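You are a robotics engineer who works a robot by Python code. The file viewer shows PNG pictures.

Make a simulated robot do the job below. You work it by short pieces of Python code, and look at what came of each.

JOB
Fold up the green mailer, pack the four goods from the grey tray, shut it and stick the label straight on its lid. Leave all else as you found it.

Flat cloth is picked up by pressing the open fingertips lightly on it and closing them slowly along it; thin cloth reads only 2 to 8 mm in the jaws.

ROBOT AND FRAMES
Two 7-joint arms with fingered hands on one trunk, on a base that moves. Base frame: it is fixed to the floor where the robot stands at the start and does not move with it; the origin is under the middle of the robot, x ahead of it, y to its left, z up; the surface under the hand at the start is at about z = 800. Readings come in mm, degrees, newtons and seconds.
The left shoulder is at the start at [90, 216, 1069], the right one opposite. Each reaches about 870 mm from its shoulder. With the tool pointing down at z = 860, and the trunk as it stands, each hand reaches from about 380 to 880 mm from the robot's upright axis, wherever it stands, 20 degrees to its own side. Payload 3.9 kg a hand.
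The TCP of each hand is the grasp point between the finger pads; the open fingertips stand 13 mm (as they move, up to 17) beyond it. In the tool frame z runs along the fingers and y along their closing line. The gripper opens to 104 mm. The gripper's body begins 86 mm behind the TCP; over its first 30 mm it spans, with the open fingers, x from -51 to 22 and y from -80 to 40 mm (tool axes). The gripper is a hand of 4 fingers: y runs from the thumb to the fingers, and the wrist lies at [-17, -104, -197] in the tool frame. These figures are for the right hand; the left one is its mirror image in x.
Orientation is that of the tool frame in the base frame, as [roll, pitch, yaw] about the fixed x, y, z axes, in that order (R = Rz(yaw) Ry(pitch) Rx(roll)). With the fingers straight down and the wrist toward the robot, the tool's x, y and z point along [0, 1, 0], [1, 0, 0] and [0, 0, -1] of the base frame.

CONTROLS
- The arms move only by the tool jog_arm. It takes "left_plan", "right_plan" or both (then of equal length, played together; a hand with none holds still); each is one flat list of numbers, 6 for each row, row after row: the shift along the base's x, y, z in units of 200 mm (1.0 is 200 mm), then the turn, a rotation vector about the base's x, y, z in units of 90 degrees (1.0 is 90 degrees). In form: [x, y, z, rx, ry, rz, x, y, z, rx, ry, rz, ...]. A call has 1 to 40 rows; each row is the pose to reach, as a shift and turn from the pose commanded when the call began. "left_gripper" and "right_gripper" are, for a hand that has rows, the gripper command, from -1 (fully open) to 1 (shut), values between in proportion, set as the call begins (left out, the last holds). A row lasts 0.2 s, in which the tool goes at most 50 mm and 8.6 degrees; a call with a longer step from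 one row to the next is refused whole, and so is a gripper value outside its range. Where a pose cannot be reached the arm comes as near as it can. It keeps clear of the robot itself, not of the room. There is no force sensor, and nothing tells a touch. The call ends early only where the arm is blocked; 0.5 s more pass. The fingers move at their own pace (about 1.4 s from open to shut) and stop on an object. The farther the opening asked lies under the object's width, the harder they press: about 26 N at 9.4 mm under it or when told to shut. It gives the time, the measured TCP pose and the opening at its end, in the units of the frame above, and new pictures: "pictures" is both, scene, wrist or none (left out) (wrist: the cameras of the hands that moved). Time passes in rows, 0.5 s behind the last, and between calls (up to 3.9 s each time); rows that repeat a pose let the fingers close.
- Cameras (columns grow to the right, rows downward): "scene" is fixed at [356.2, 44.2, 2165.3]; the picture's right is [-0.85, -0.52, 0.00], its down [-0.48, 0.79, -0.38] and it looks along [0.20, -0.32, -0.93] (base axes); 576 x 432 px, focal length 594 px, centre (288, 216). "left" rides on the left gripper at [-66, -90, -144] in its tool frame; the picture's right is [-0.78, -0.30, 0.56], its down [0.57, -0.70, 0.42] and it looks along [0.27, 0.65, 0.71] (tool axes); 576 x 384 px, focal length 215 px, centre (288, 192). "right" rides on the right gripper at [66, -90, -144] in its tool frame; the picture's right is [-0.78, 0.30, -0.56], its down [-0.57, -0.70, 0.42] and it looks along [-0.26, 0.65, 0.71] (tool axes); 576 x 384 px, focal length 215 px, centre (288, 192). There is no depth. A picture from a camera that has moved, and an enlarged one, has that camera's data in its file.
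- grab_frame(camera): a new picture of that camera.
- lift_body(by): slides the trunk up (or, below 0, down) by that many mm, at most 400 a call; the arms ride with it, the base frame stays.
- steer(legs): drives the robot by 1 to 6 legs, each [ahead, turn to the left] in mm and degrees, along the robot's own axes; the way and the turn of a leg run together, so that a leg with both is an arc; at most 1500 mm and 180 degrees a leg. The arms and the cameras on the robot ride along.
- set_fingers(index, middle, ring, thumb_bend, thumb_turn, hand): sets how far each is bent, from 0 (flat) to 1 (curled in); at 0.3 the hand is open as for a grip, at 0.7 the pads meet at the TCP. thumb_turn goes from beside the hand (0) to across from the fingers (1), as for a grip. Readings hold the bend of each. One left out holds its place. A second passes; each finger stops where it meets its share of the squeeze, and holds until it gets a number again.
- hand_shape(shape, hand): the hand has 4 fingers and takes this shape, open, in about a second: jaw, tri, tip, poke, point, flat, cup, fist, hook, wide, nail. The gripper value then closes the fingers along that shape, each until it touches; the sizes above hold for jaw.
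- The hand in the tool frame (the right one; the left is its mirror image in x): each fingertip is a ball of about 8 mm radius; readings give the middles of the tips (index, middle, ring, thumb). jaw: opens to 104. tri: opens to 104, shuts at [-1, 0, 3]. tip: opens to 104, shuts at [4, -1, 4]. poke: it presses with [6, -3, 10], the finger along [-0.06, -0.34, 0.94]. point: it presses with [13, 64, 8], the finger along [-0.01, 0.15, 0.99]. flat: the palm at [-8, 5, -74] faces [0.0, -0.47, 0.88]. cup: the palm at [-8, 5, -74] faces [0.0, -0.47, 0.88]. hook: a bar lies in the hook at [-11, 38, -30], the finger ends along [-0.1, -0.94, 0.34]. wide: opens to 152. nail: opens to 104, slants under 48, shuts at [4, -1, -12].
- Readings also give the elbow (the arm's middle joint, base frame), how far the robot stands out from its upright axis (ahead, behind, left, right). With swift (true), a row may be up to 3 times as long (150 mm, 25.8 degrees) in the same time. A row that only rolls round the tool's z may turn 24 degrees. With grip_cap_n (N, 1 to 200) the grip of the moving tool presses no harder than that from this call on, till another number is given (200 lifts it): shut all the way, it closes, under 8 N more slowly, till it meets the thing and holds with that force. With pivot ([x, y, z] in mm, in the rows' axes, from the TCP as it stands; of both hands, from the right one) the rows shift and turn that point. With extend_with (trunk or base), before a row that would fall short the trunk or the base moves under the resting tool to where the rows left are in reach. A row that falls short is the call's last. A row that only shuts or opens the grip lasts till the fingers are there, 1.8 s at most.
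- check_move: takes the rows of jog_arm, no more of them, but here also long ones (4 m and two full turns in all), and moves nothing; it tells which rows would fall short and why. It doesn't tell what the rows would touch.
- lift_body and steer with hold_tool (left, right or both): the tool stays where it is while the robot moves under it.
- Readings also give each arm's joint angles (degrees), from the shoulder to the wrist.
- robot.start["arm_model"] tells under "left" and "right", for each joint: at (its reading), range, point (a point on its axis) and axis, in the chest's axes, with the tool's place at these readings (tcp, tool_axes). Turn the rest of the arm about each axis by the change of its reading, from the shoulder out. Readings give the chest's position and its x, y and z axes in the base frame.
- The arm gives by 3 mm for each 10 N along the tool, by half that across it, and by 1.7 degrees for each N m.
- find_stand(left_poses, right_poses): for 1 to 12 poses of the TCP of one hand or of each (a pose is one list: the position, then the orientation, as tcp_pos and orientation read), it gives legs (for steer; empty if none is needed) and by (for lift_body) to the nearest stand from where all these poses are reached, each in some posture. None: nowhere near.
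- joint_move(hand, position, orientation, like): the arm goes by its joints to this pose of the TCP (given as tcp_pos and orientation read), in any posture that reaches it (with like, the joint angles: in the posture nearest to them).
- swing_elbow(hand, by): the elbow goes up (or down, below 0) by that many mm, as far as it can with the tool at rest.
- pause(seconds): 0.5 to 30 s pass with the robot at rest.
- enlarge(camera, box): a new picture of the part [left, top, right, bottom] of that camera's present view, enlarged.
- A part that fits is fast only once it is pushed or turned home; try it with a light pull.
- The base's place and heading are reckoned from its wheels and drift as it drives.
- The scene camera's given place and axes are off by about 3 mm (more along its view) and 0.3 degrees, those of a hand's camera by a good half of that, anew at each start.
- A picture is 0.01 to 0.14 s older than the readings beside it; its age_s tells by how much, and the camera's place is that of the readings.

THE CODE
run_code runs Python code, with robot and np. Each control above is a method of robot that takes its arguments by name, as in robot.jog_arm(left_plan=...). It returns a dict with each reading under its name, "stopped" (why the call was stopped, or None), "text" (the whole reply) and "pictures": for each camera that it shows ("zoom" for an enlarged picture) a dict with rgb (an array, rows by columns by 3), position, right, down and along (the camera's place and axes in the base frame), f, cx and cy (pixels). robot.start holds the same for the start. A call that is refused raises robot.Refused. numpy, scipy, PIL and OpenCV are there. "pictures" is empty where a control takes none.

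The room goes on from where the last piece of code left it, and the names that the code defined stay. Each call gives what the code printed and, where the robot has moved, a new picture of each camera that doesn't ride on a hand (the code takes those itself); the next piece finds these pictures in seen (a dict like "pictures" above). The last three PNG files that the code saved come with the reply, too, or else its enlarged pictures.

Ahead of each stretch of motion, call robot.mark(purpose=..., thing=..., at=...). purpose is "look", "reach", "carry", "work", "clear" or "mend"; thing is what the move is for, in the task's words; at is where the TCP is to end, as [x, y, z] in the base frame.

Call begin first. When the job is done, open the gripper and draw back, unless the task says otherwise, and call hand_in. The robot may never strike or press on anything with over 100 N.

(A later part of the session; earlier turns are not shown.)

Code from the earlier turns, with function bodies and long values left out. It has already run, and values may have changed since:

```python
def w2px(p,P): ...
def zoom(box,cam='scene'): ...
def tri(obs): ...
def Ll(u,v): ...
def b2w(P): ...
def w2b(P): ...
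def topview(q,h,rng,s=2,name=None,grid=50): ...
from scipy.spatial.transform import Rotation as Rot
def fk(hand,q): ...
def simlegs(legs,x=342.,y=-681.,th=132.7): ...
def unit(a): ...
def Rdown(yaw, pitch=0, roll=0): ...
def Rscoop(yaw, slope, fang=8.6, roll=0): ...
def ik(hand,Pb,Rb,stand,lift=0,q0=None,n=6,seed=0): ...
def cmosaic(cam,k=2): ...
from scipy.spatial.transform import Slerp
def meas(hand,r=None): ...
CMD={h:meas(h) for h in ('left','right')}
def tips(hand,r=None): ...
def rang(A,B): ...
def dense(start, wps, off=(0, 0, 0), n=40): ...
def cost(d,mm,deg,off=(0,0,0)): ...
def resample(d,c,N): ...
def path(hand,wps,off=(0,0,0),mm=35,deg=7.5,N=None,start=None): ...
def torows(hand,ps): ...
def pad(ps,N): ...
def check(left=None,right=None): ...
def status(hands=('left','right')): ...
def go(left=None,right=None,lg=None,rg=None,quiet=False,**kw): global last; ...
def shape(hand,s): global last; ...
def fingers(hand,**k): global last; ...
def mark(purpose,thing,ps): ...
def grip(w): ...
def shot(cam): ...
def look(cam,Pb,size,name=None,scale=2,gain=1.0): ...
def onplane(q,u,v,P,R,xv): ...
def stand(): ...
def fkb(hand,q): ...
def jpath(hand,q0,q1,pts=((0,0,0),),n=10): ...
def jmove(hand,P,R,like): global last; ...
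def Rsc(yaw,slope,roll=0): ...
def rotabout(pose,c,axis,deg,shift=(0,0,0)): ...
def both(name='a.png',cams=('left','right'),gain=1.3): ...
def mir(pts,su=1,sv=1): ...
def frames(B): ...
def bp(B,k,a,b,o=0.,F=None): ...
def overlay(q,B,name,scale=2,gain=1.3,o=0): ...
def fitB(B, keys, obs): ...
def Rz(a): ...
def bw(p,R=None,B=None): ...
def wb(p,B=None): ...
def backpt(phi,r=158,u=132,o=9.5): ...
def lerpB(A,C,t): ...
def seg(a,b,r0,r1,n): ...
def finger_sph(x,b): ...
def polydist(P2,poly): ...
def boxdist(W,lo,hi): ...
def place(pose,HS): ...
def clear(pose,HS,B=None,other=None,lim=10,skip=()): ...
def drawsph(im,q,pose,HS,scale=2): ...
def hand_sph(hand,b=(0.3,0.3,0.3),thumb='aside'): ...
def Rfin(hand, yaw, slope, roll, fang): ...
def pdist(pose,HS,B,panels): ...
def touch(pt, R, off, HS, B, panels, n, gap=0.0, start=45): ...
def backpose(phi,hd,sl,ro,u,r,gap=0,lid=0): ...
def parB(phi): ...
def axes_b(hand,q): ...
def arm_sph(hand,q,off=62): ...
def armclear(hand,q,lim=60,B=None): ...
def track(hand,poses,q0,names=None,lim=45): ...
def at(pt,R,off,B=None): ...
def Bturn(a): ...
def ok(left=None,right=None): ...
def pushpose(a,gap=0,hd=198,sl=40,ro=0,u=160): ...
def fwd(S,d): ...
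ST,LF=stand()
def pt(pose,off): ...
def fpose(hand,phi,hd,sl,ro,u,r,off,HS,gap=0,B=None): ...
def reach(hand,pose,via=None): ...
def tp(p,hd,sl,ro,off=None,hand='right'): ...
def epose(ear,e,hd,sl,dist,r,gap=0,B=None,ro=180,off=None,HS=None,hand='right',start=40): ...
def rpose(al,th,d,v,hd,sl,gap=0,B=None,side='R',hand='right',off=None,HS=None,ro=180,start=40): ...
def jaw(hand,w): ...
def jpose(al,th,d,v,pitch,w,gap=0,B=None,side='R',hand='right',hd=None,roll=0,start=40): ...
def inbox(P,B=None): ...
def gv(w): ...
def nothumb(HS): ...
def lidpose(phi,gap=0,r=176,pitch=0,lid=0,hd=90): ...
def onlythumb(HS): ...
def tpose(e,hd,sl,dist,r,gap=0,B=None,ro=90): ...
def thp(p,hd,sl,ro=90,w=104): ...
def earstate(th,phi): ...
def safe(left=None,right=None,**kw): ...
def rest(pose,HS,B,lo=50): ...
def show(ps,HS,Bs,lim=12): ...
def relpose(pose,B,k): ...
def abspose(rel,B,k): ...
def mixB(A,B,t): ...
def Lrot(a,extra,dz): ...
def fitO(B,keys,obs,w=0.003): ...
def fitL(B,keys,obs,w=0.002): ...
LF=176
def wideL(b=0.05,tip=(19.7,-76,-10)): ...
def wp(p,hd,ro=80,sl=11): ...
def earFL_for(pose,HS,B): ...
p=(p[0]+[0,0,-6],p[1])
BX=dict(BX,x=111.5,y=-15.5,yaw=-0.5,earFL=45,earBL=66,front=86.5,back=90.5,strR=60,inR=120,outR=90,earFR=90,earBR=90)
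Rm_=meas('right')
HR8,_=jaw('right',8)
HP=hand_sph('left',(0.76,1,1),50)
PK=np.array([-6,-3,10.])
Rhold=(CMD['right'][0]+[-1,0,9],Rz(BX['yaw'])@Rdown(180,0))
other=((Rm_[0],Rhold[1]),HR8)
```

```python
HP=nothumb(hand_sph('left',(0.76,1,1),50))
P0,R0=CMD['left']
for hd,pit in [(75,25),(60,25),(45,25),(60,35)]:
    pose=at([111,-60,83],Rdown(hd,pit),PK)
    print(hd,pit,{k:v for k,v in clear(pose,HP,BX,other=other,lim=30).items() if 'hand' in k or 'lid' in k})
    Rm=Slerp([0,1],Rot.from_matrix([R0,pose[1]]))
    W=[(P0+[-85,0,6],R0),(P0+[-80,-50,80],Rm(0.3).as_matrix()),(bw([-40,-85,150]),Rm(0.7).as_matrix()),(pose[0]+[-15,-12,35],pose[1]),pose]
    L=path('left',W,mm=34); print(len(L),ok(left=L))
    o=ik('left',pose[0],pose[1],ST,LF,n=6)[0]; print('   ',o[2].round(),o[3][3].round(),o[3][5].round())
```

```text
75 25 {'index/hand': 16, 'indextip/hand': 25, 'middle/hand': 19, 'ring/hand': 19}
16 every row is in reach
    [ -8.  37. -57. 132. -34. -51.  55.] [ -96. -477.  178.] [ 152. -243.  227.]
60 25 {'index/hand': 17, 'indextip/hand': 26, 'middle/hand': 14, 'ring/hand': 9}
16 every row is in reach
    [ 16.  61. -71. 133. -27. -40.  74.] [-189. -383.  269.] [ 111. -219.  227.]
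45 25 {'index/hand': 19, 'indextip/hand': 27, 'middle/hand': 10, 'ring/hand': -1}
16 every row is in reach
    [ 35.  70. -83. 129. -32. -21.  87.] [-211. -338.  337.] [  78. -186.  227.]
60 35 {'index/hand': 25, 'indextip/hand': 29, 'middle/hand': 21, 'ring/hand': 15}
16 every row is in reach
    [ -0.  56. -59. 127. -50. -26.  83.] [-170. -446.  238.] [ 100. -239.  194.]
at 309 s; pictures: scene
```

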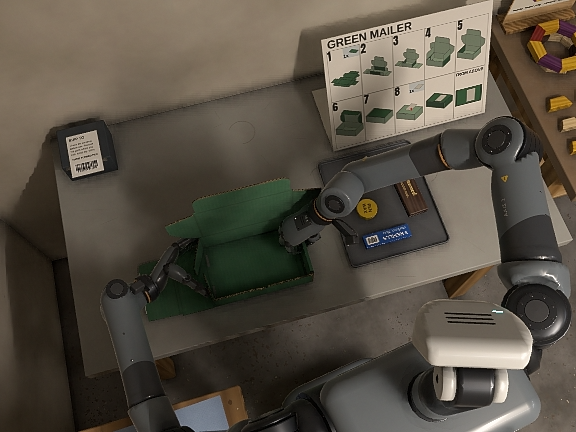

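```python
pose=at([110.5,-60,83],Rdown(66,25),PK); Rm=Slerp([0,1],Rot.from_matrix([R0,pose[1]]))
L=path('left',[(P0+[-88,0,8],R0),(P0+[-80,-50,85],Rm(0.3).as_matrix())],mm=30)
mark('clear','front and back wall of the mailer',L)
safe(left=L,right=path('right',[Rhold],N=3),quiet=True)
shape('left','poke')
prePK=(pose[0]+[0,0,12],pose[1])
L=path('left',[(bw([-30,-85,150]),Rm(0.7).as_matrix()),(pose[0]+[-18,-12,38],pose[1]),prePK],mm=32)
mark('reach','top of the right side wall of the mailer',L)
safe(left=L); status(('right',))
q=look('scene',[120,20,60],230); overlay(q,BX,'os.png')
z2=look('right',bw([110,-60,80]),130,'z2.png',gain=1.8)
z3=look('left',bw([110,-50,60]),260,'z3.png',gain=2.0)
```

```text
["left joints allow a turn about the tool's z of: [80.0, -180.0]", "right joints allow a turn about the tool's z of: [30.0, -360.0]"]
["left joints allow a turn about the tool's z of: [180.0, -100.0]"]
left tcp [216.  -75.8 105.3] err [ 0.6 -0.5 -0. ] rot 0.4 w 0.0 q [ 10.  55. -67. 135. -27. -48.  68.] elb [-172. -401.  240.]
   tips [[222.9, -78.0, 102.1], [197.6, -91.5, 145.6], [176.9, -89.6, 151.3], [214.3, -96.5, 139.7]] tool [[-7.2, -0.5, 3.2], [10.4, -3.0, -45.7], [30.1, -6.9, -53.7], [-6.9, -3.3, -39.5]] bend [0.71, 0.93, 0.95, 1.0, 1.0]
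right tcp [224.7  -9.8  35.7] err [-1.7  0.1  4.6] rot 0.7 w 11.0 q [  80.   50. -112.   94.  -50.   18.  122.] elb [596. -84. 429.]
   tips [[213.5, -17.7, 32.5], [212.7, 1.7, 32.7], [212.5, 19.9, 36.8], [233.6, -8.6, 34.6]] tool [[8.0, 11.2, 3.1], [-11.4, 12.1, 3.0], [-29.6, 12.3, -1.1], [-1.2, -8.9, 1.2]] bend [0.69, 0.69, 0.68, 0.66, 1.0]
at 317 s; pictures: scene, os.png, z2.png, z3.png
```

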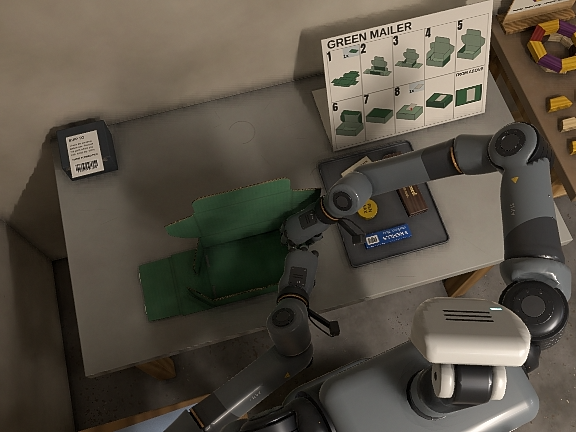

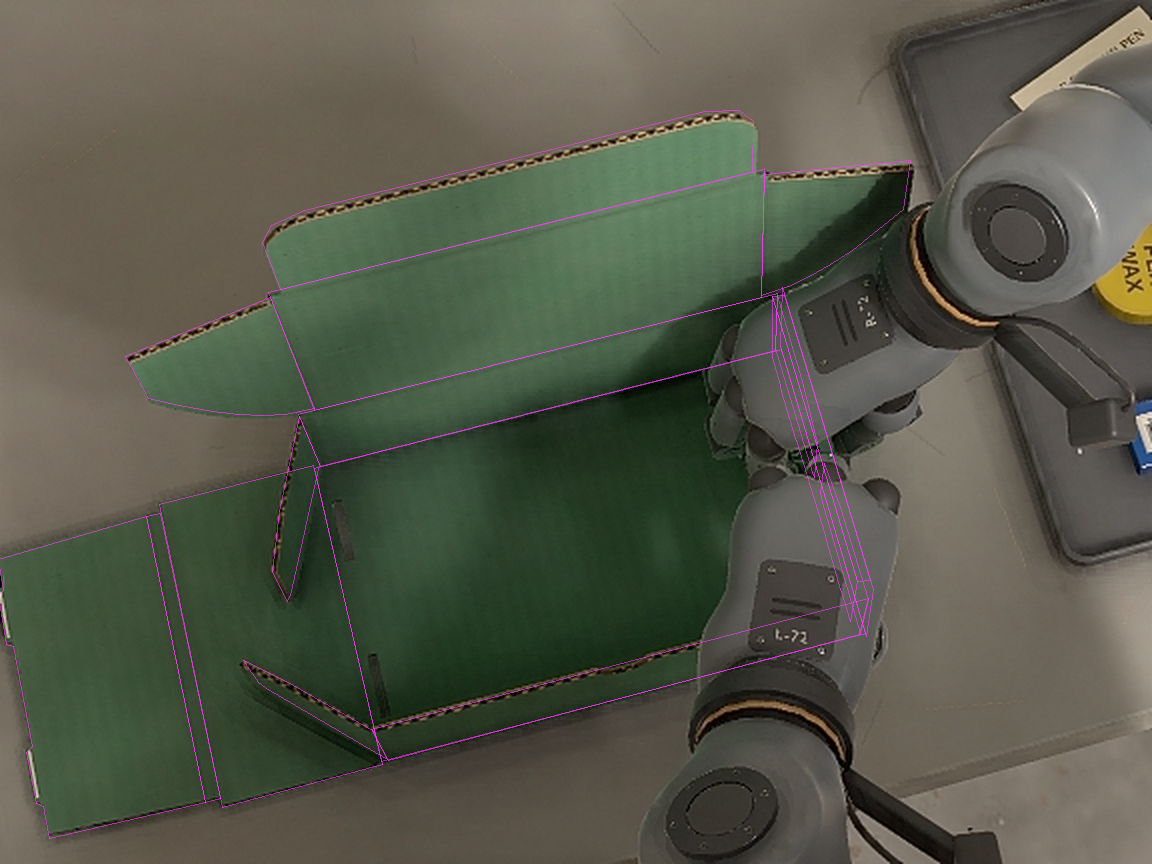

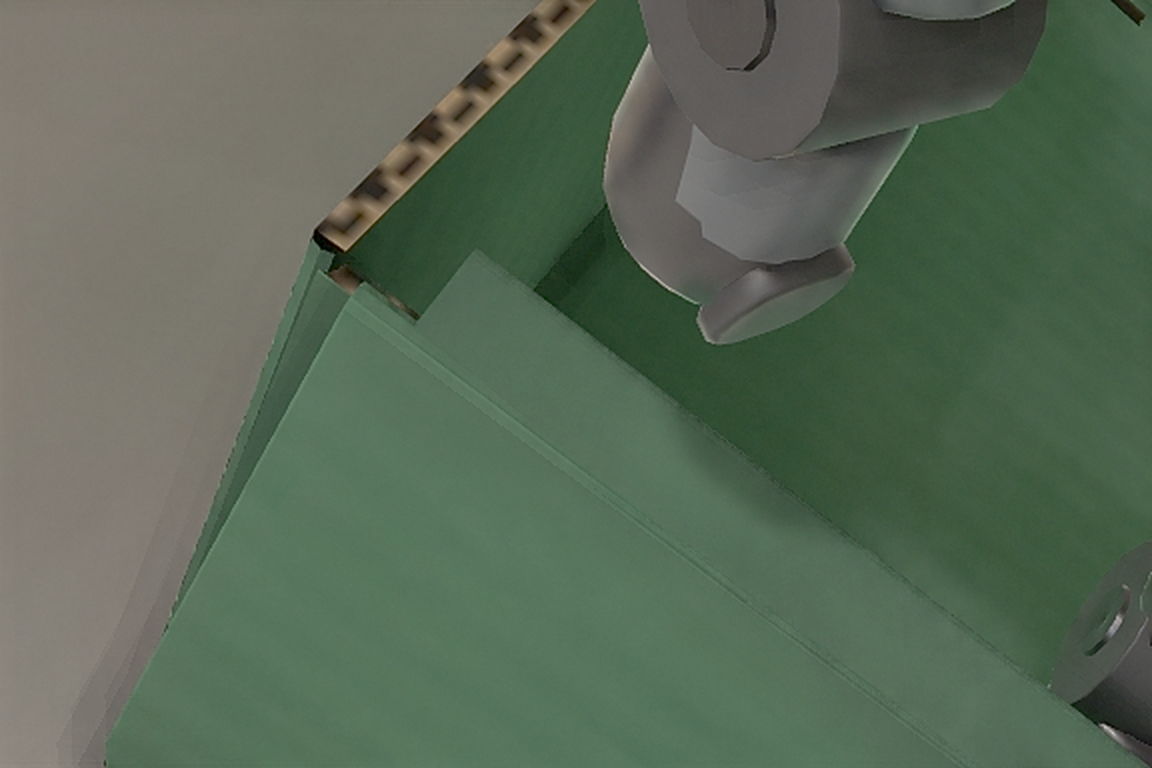

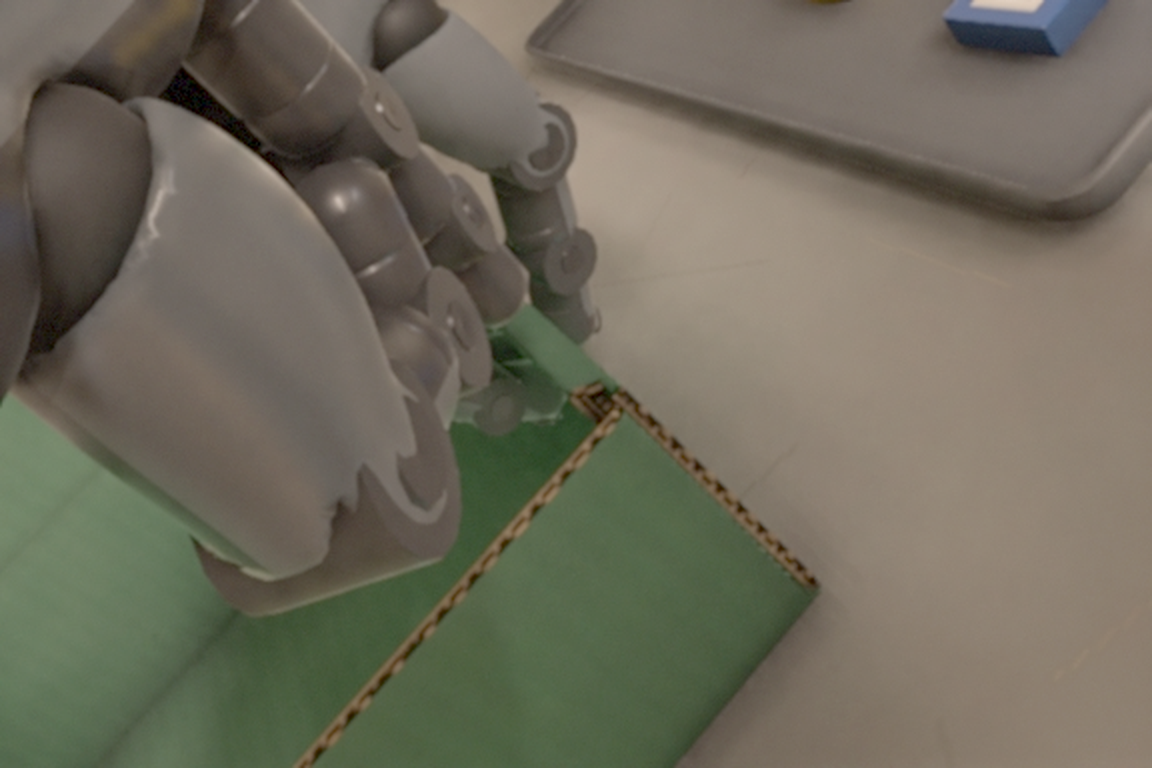

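```python
z4=look('left',bw([112,-72,76]),50,'z4.png',gain=2.0)
for nm,a,b in [('inner crease',(568,395),(476,250)),('outer corner',(620,388),(352,298))]:
    X,res=tri([(z3,a[0]/2,a[1]/2),(z2,b[0]/2,b[1]/2)]); print(nm,w2b(X).round(1),res)
print(tips('left')[0])
for z,px in ((z3,(490,285)),): 
    print(w2px(z,b2w(tips('left')[0]))*2)
print(w2px(z2,b2w(tips('left')[0]))*2)
```

```text
inner crease [217.6 -88.1  80. ] [array([-2.6, -0.1]), array([-6.3,  2.8])]
outer corner [224.8 -92.6  76.2] [array([-3.4, -0. ]), array([-8.6,  3.5])]
[222.90194991 -77.97747317 102.14772978]
[487.18513172 281.91371003]
[697.72028521 191.29469681]
at 317 s; pictures: z4.png
```

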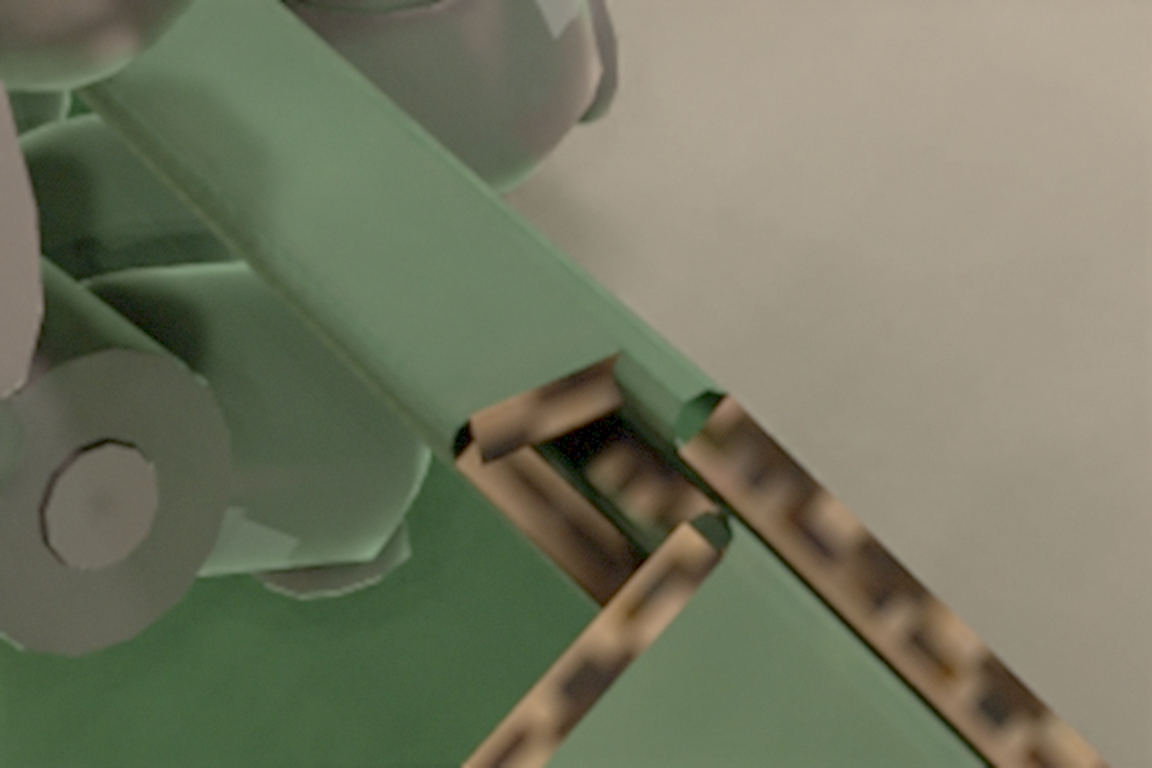

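```python
p1=(CMD['left'][0]+[-3.8,0,-10],CMD['left'][1]); p2=(p1[0]+[0,0,-17],p1[1])
L=[p1]+path('left',[p2],N=4,start=p1)
mark('work','top of the right side wall, tabs into their slots',L)
safe(left=L); status(('right',))
z4=look('left',bw([112,-72,76]),70,'z4.png',gain=2.0)
z2=look('right',bw([110,-60,80]),130,'z2.png',gain=1.8)
```

```text
["left joints allow a turn about the tool's z of: [190.0, -100.0]"]
left tcp [211.7 -75.1  88.6] err [ 0.1  0.2 10.3] rot 1.1 w 0.0 q [  8.  55. -66. 132. -31. -43.  70.] elb [-169. -417.  239.]
   tips [[218.9, -76.3, 86.2], [192.8, -91.5, 128.3], [172.0, -89.7, 133.8], [209.5, -96.5, 122.6]] tool [[-7.0, 0.7, 3.0], [10.4, -3.0, -45.7], [30.1, -6.9, -53.7], [-6.9, -3.3, -39.5]] bend [0.71, 0.93, 0.95, 1.0, 1.0]
right tcp [225.1  -9.8  35.4] err [-1.3  0.   4.3] rot 0.8 w 10.7 q [  80.   50. -112.   94.  -50.   18.  122.] elb [594. -82. 428.]
   tips [[213.9, -17.8, 32.1], [213.0, 1.6, 32.3], [212.9, 19.8, 36.6], [234.0, -8.7, 34.3]] tool [[8.0, 11.2, 3.1], [-11.4, 12.1, 3.0], [-29.6, 12.3, -1.1], [-1.2, -8.9, 1.2]] bend [0.69, 0.69, 0.68, 0.66, 1.0]
at 318 s; pictures: scene, z4.png, z2.png
```

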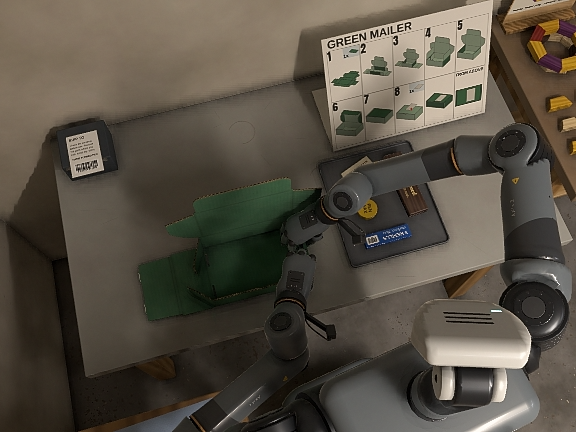

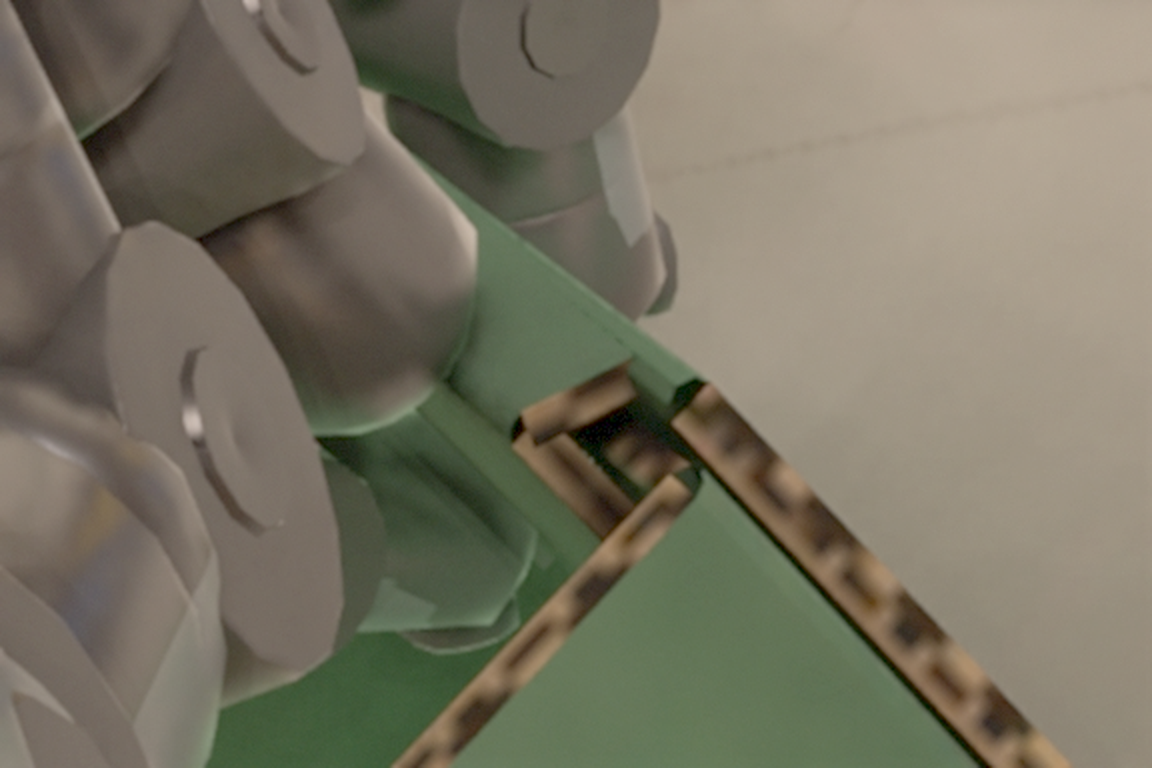

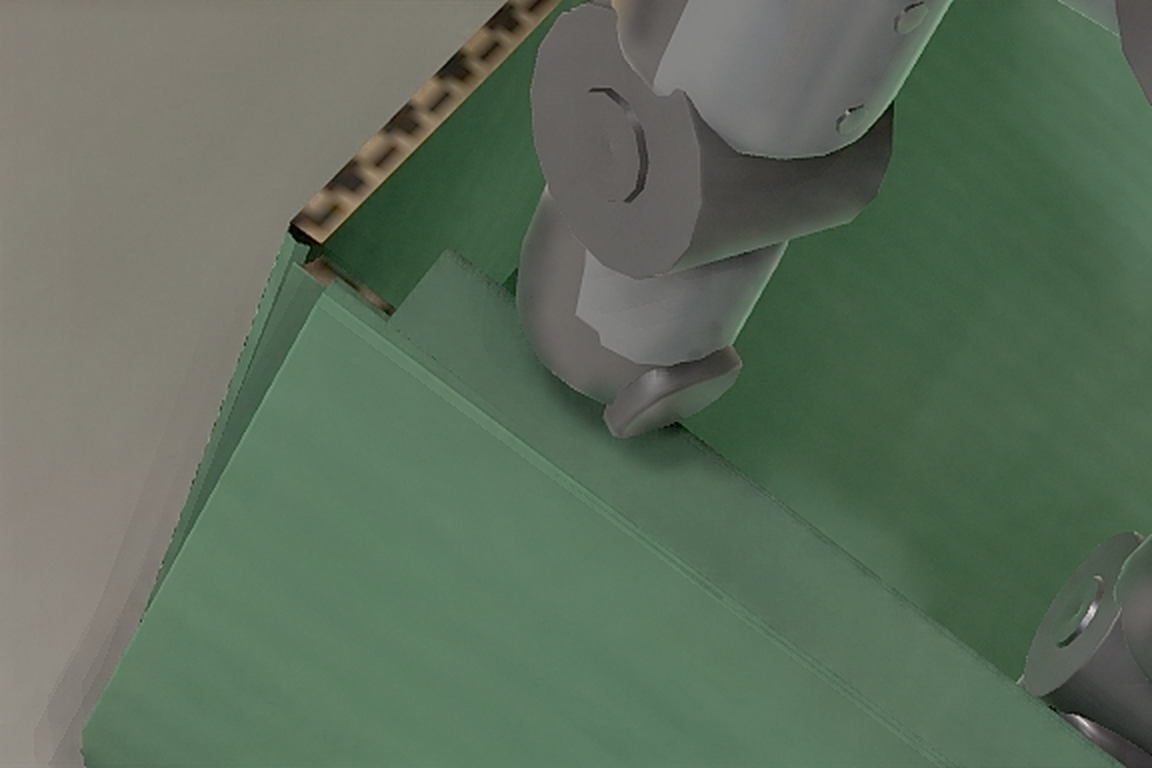

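```python
p3=(CMD['left'][0]+[0,0,-4.5],CMD['left'][1])
mark('work','top of the right side wall, tabs into their slots',[p3])
safe(left=path('left',[p3],N=3)+[p3]*2,right=[CMD['right']]*5,grip_cap_n=12)
z4=look('left',bw([112,-72,76]),70,'z4.png',gain=2.0)
z2=look('right',bw([110,-60,80]),130,'z2.png',gain=1.8)
z3=look('left',bw([100,-30,20]),150,'z3.png',gain=2.2)
```

```text
["left joints allow a turn about the tool's z of: [190.0, -100.0]", "right joints allow a turn about the tool's z of: [30.0, -200.0]"]
left tcp [214.3 -77.   86. ] err [ 2.7 -1.7 12.2] rot 1.4 w 0.0 q [  8.  55. -66. 131. -32. -42.  72.] elb [-168. -414.  239.]
   tips [[221.4, -78.9, 83.9], [195.0, -93.4, 125.6], [174.2, -91.5, 131.0], [210.9, -99.5, 120.1]] tool [[-7.3, 0.2, 2.5], [10.4, -3.0, -45.7], [30.1, -6.9, -53.7], [-6.5, -4.5, -40.2]] bend [0.71, 0.93, 0.95, 1.0, 1.0]
right tcp [225.  -10.6  33.6] err [-1.3 -0.7  2.5] rot 1.0 w 10.6 q [  80.   50. -112.   94.  -50.   18.  122.] elb [594. -82. 428.]
   tips [[213.0, -18.4, 30.4], [212.4, 0.7, 30.5], [212.8, 19.4, 33.6], [234.2, -10.0, 31.9]] tool [[7.9, 12.0, 3.0], [-11.2, 12.7, 3.0], [-29.9, 12.4, 0.1], [-0.6, -9.2, 1.8]] bend [0.68, 0.67, 0.67, 0.67, 1.0]
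at 320 s; pictures: scene, z4.png, z2.png, z3.png
```

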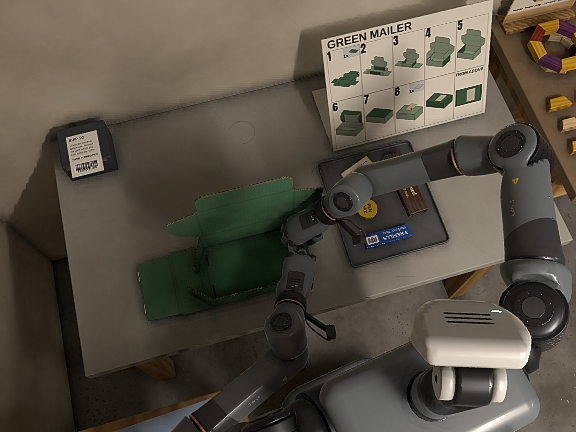

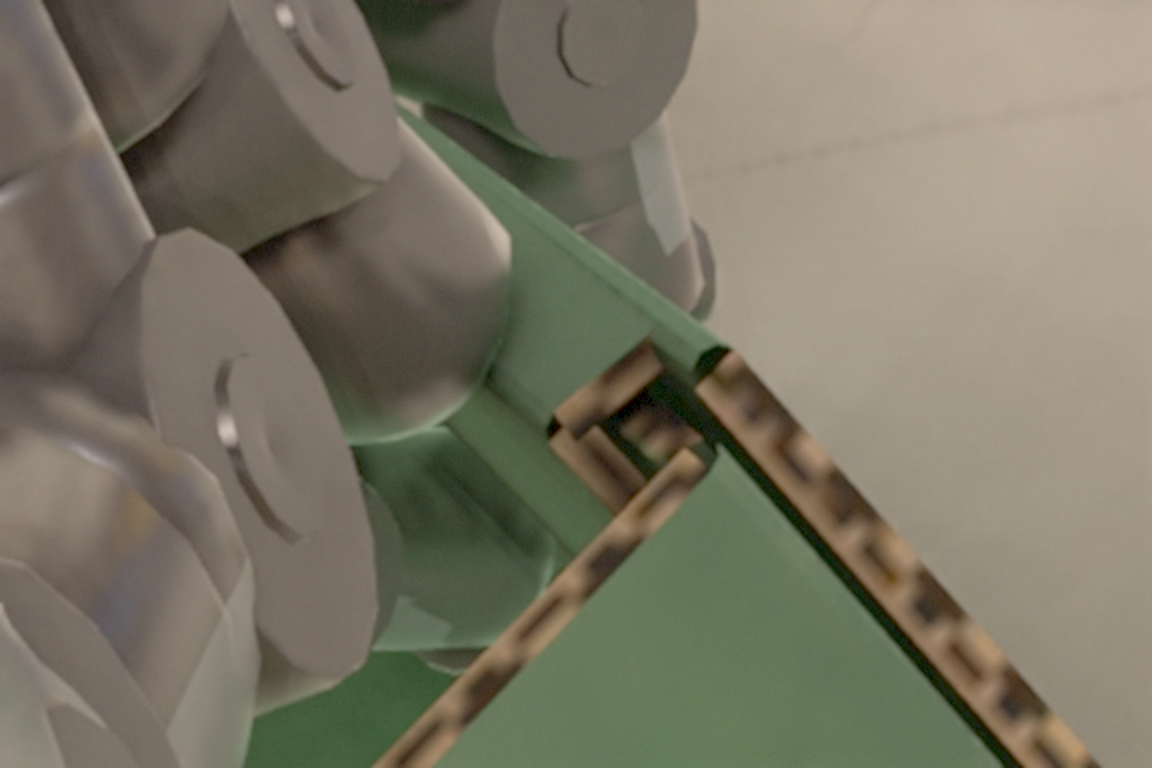

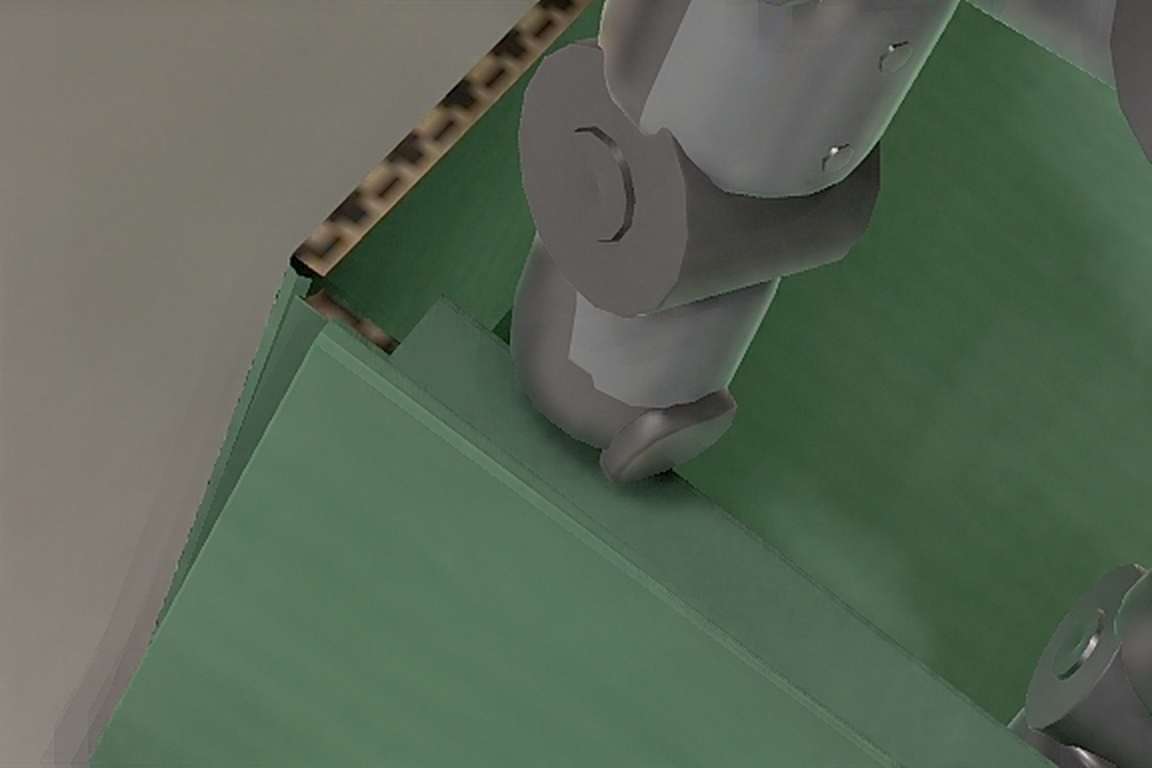

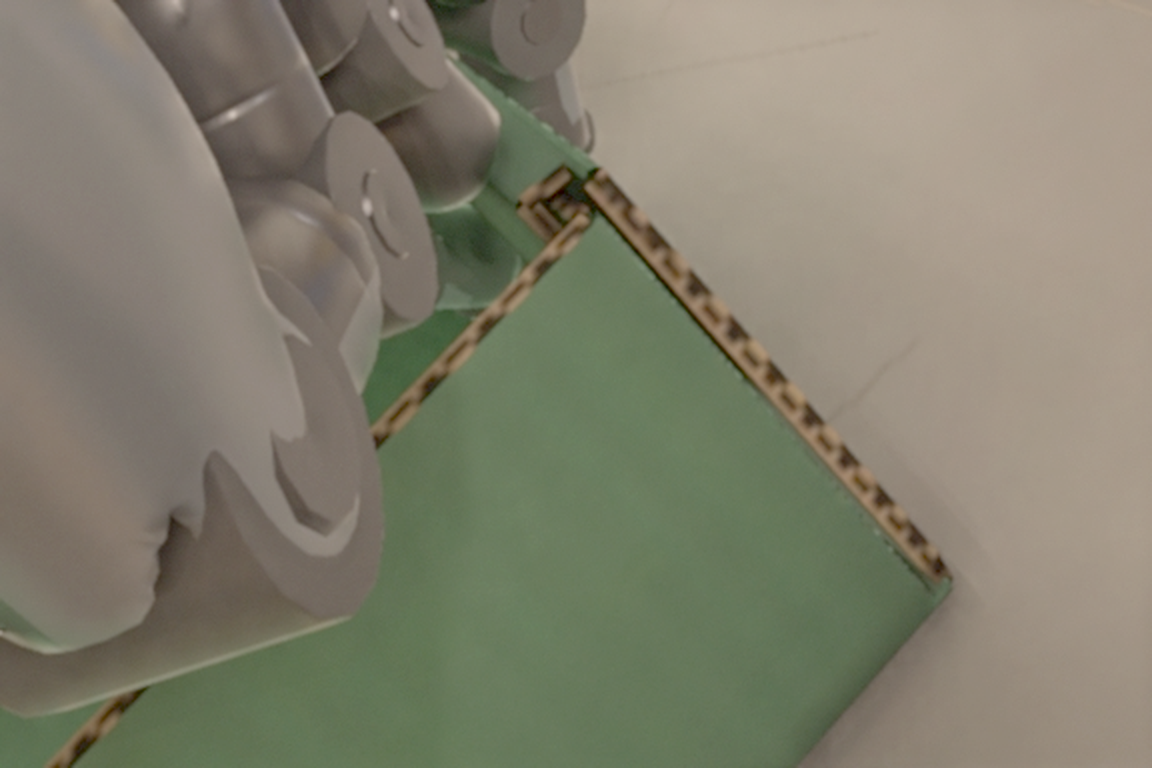

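```python
p4=(CMD['left'][0]+[-1.5,0,-4],CMD['left'][1])
mark('work','top of the right side wall, tabs into their slots',[p4])
safe(left=path('left',[p4],N=2)+[p4]*2,right=[CMD['right']]*4,grip_cap_n=9)
z4=look('left',bw([112,-72,76]),70,'z4.png',gain=2.0)
z2=look('right',bw([110,-60,80]),130,'z2.png',gain=1.8)
z3=look('right',bw([117,-40,2]),90,'z3.png',gain=2.2)
```

```text
["left joints allow a turn about the tool's z of: [200.0, -100.0]", "right joints allow a turn about the tool's z of: [30.0, -200.0]"]
left tcp [214.1 -76.4  86. ] err [ 4.  -1.1 16.2] rot 1.7 w 0.0 q [  8.  55. -66. 131. -32. -42.  72.] elb [-171. -414.  240.]
   tips [[221.3, -78.3, 83.9], [194.7, -92.9, 125.5], [173.9, -91.0, 130.8], [211.5, -98.2, 119.8]] tool [[-7.3, 0.2, 2.5], [10.4, -3.0, -45.7], [30.1, -6.9, -53.7], [-7.0, -3.5, -39.5]] bend [0.71, 0.93, 0.95, 1.0, 1.0]
right tcp [227.2 -10.6  32.4] err [ 0.9 -0.7  1.3] rot 1.0 w 10.7 q [  80.   50. -112.   94.  -50.   18.  122.] elb [593. -82. 427.]
   tips [[215.2, -18.4, 29.2], [214.6, 0.7, 29.3], [214.9, 19.3, 32.4], [236.6, -9.7, 31.1]] tool [[7.9, 12.0, 3.0], [-11.2, 12.7, 3.0], [-29.9, 12.4, 0.1], [-0.9, -9.4, 1.4]] bend [0.68, 0.66, 0.67, 0.67, 1.0]
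at 321 s; pictures: scene, z4.png, z2.png, z3.png
```

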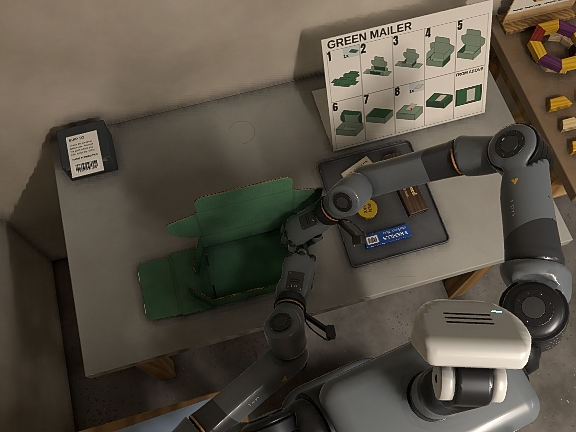

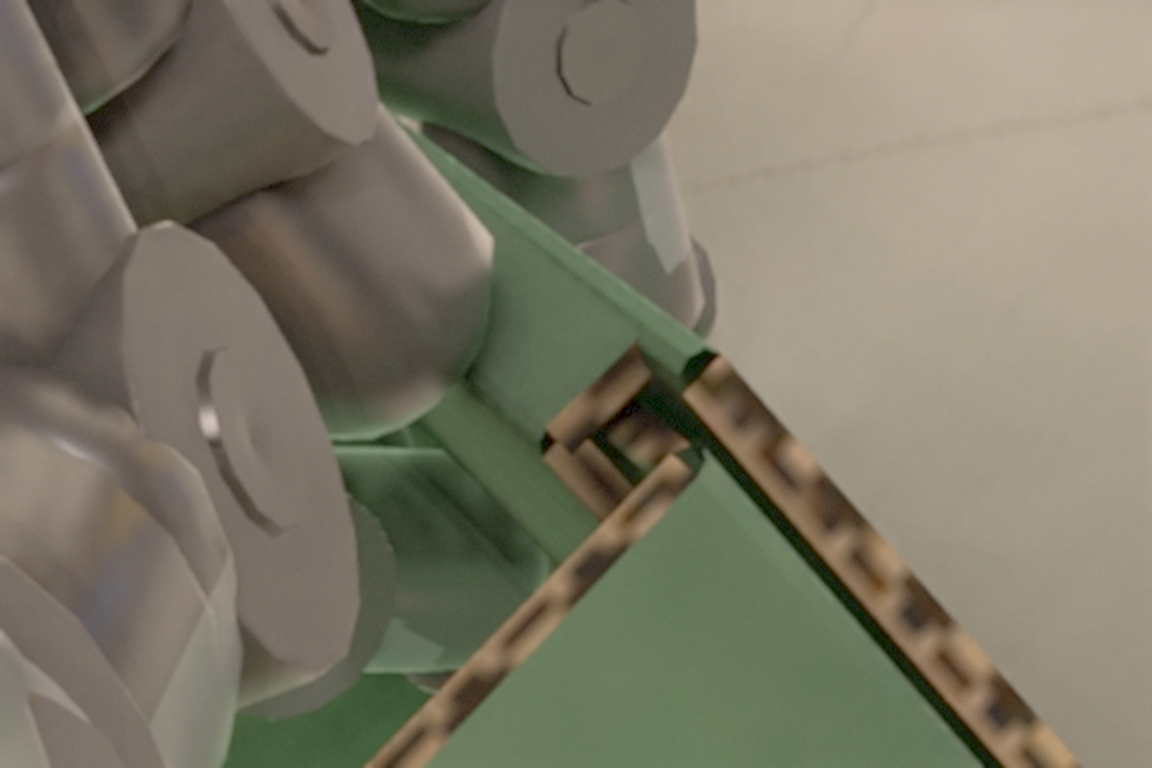

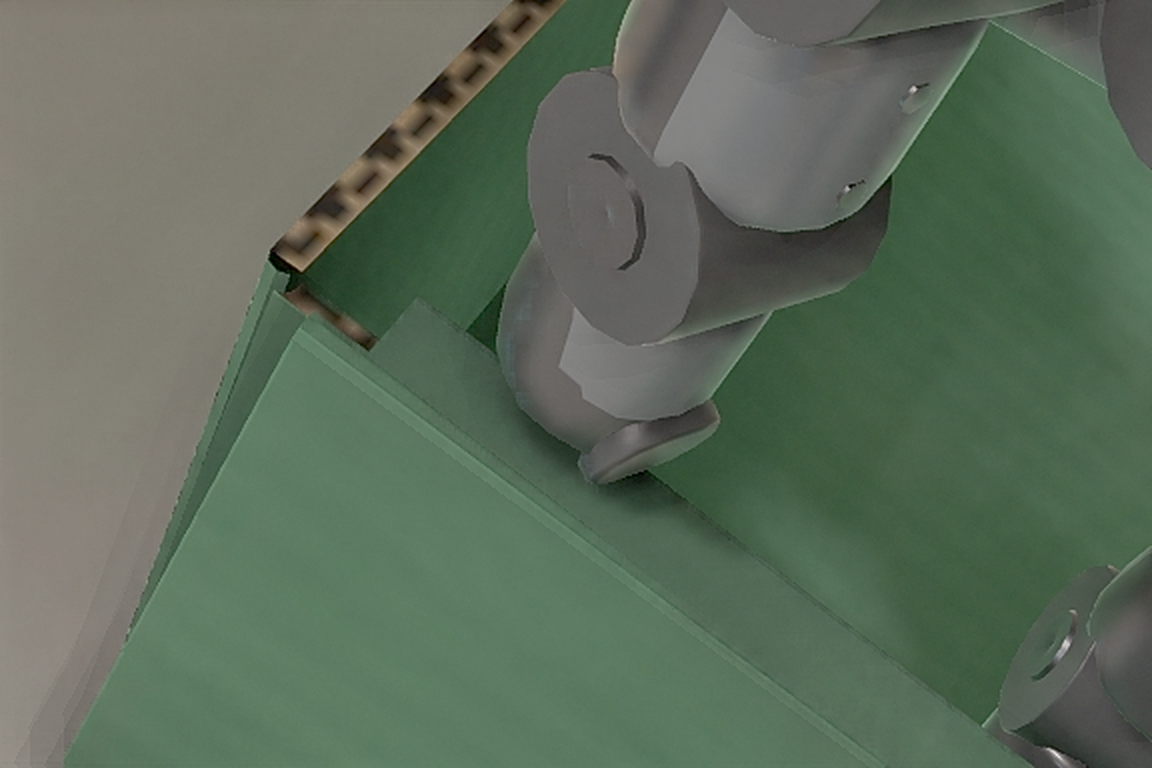

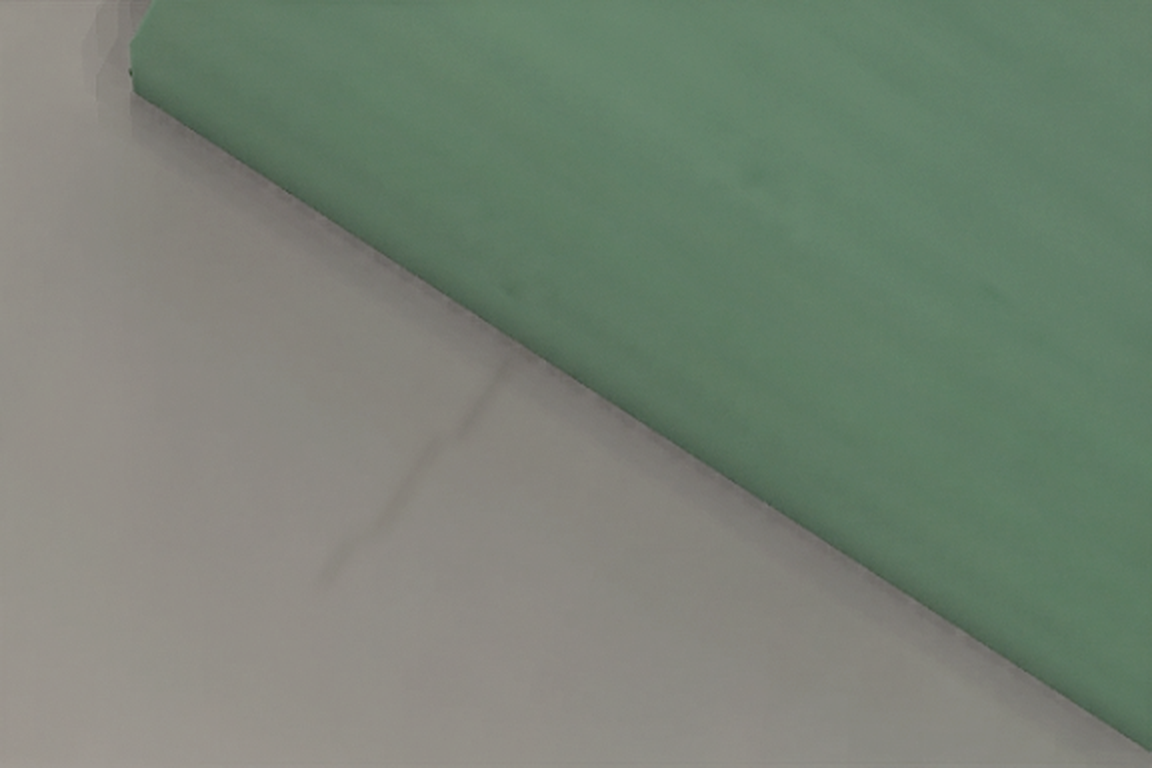

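```python
ph=(meas('left')[0]+[0,0,16],CMD['left'][1]); rh=(CMD['right'][0]+[0.5,0,4],CMD['right'][1])
mark('clear','top of the right side wall',[ph])
safe(left=path('left',[ph],N=2),right=[CMD['right'],rh],quiet=True)
z4=look('left',bw([112,-72,76]),70,'z4a.png',gain=2.0)
mark('work','check that the right side wall holds',[rh])
fingers('right',index=0.58,middle=0.58,ring=0.58); status(('right',))
z4=look('left',bw([112,-72,76]),70,'z4.png',gain=2.0)
z3=look('left',bw([100,-30,40]),150,'z3.png',gain=2.2)
```

```text
["left joints allow a turn about the tool's z of: [180.0, -100.0]", "right joints allow a turn about the tool's z of: [30.0, -190.0]"]
right tcp [227.8 -11.1  30.7] err [ 1.  -1.2 -4.4] rot 1.0 w 17.3 q [  80.   50. -112.   94.  -50.   18.  122.] elb [596. -80. 426.]
   tips [[207.2, -20.5, 26.6], [204.5, -0.2, 28.0], [205.3, 20.1, 30.4], [237.9, -10.5, 29.2]] tool [[9.4, 20.7, 3.8], [-10.9, 23.4, 2.4], [-31.2, 22.6, 0.0], [-0.6, -10.0, 1.7]] bend [0.6, 0.59, 0.59, 0.68, 1.0]
at 324 s; pictures: scene, z4a.png, z4.png, z3.png
```

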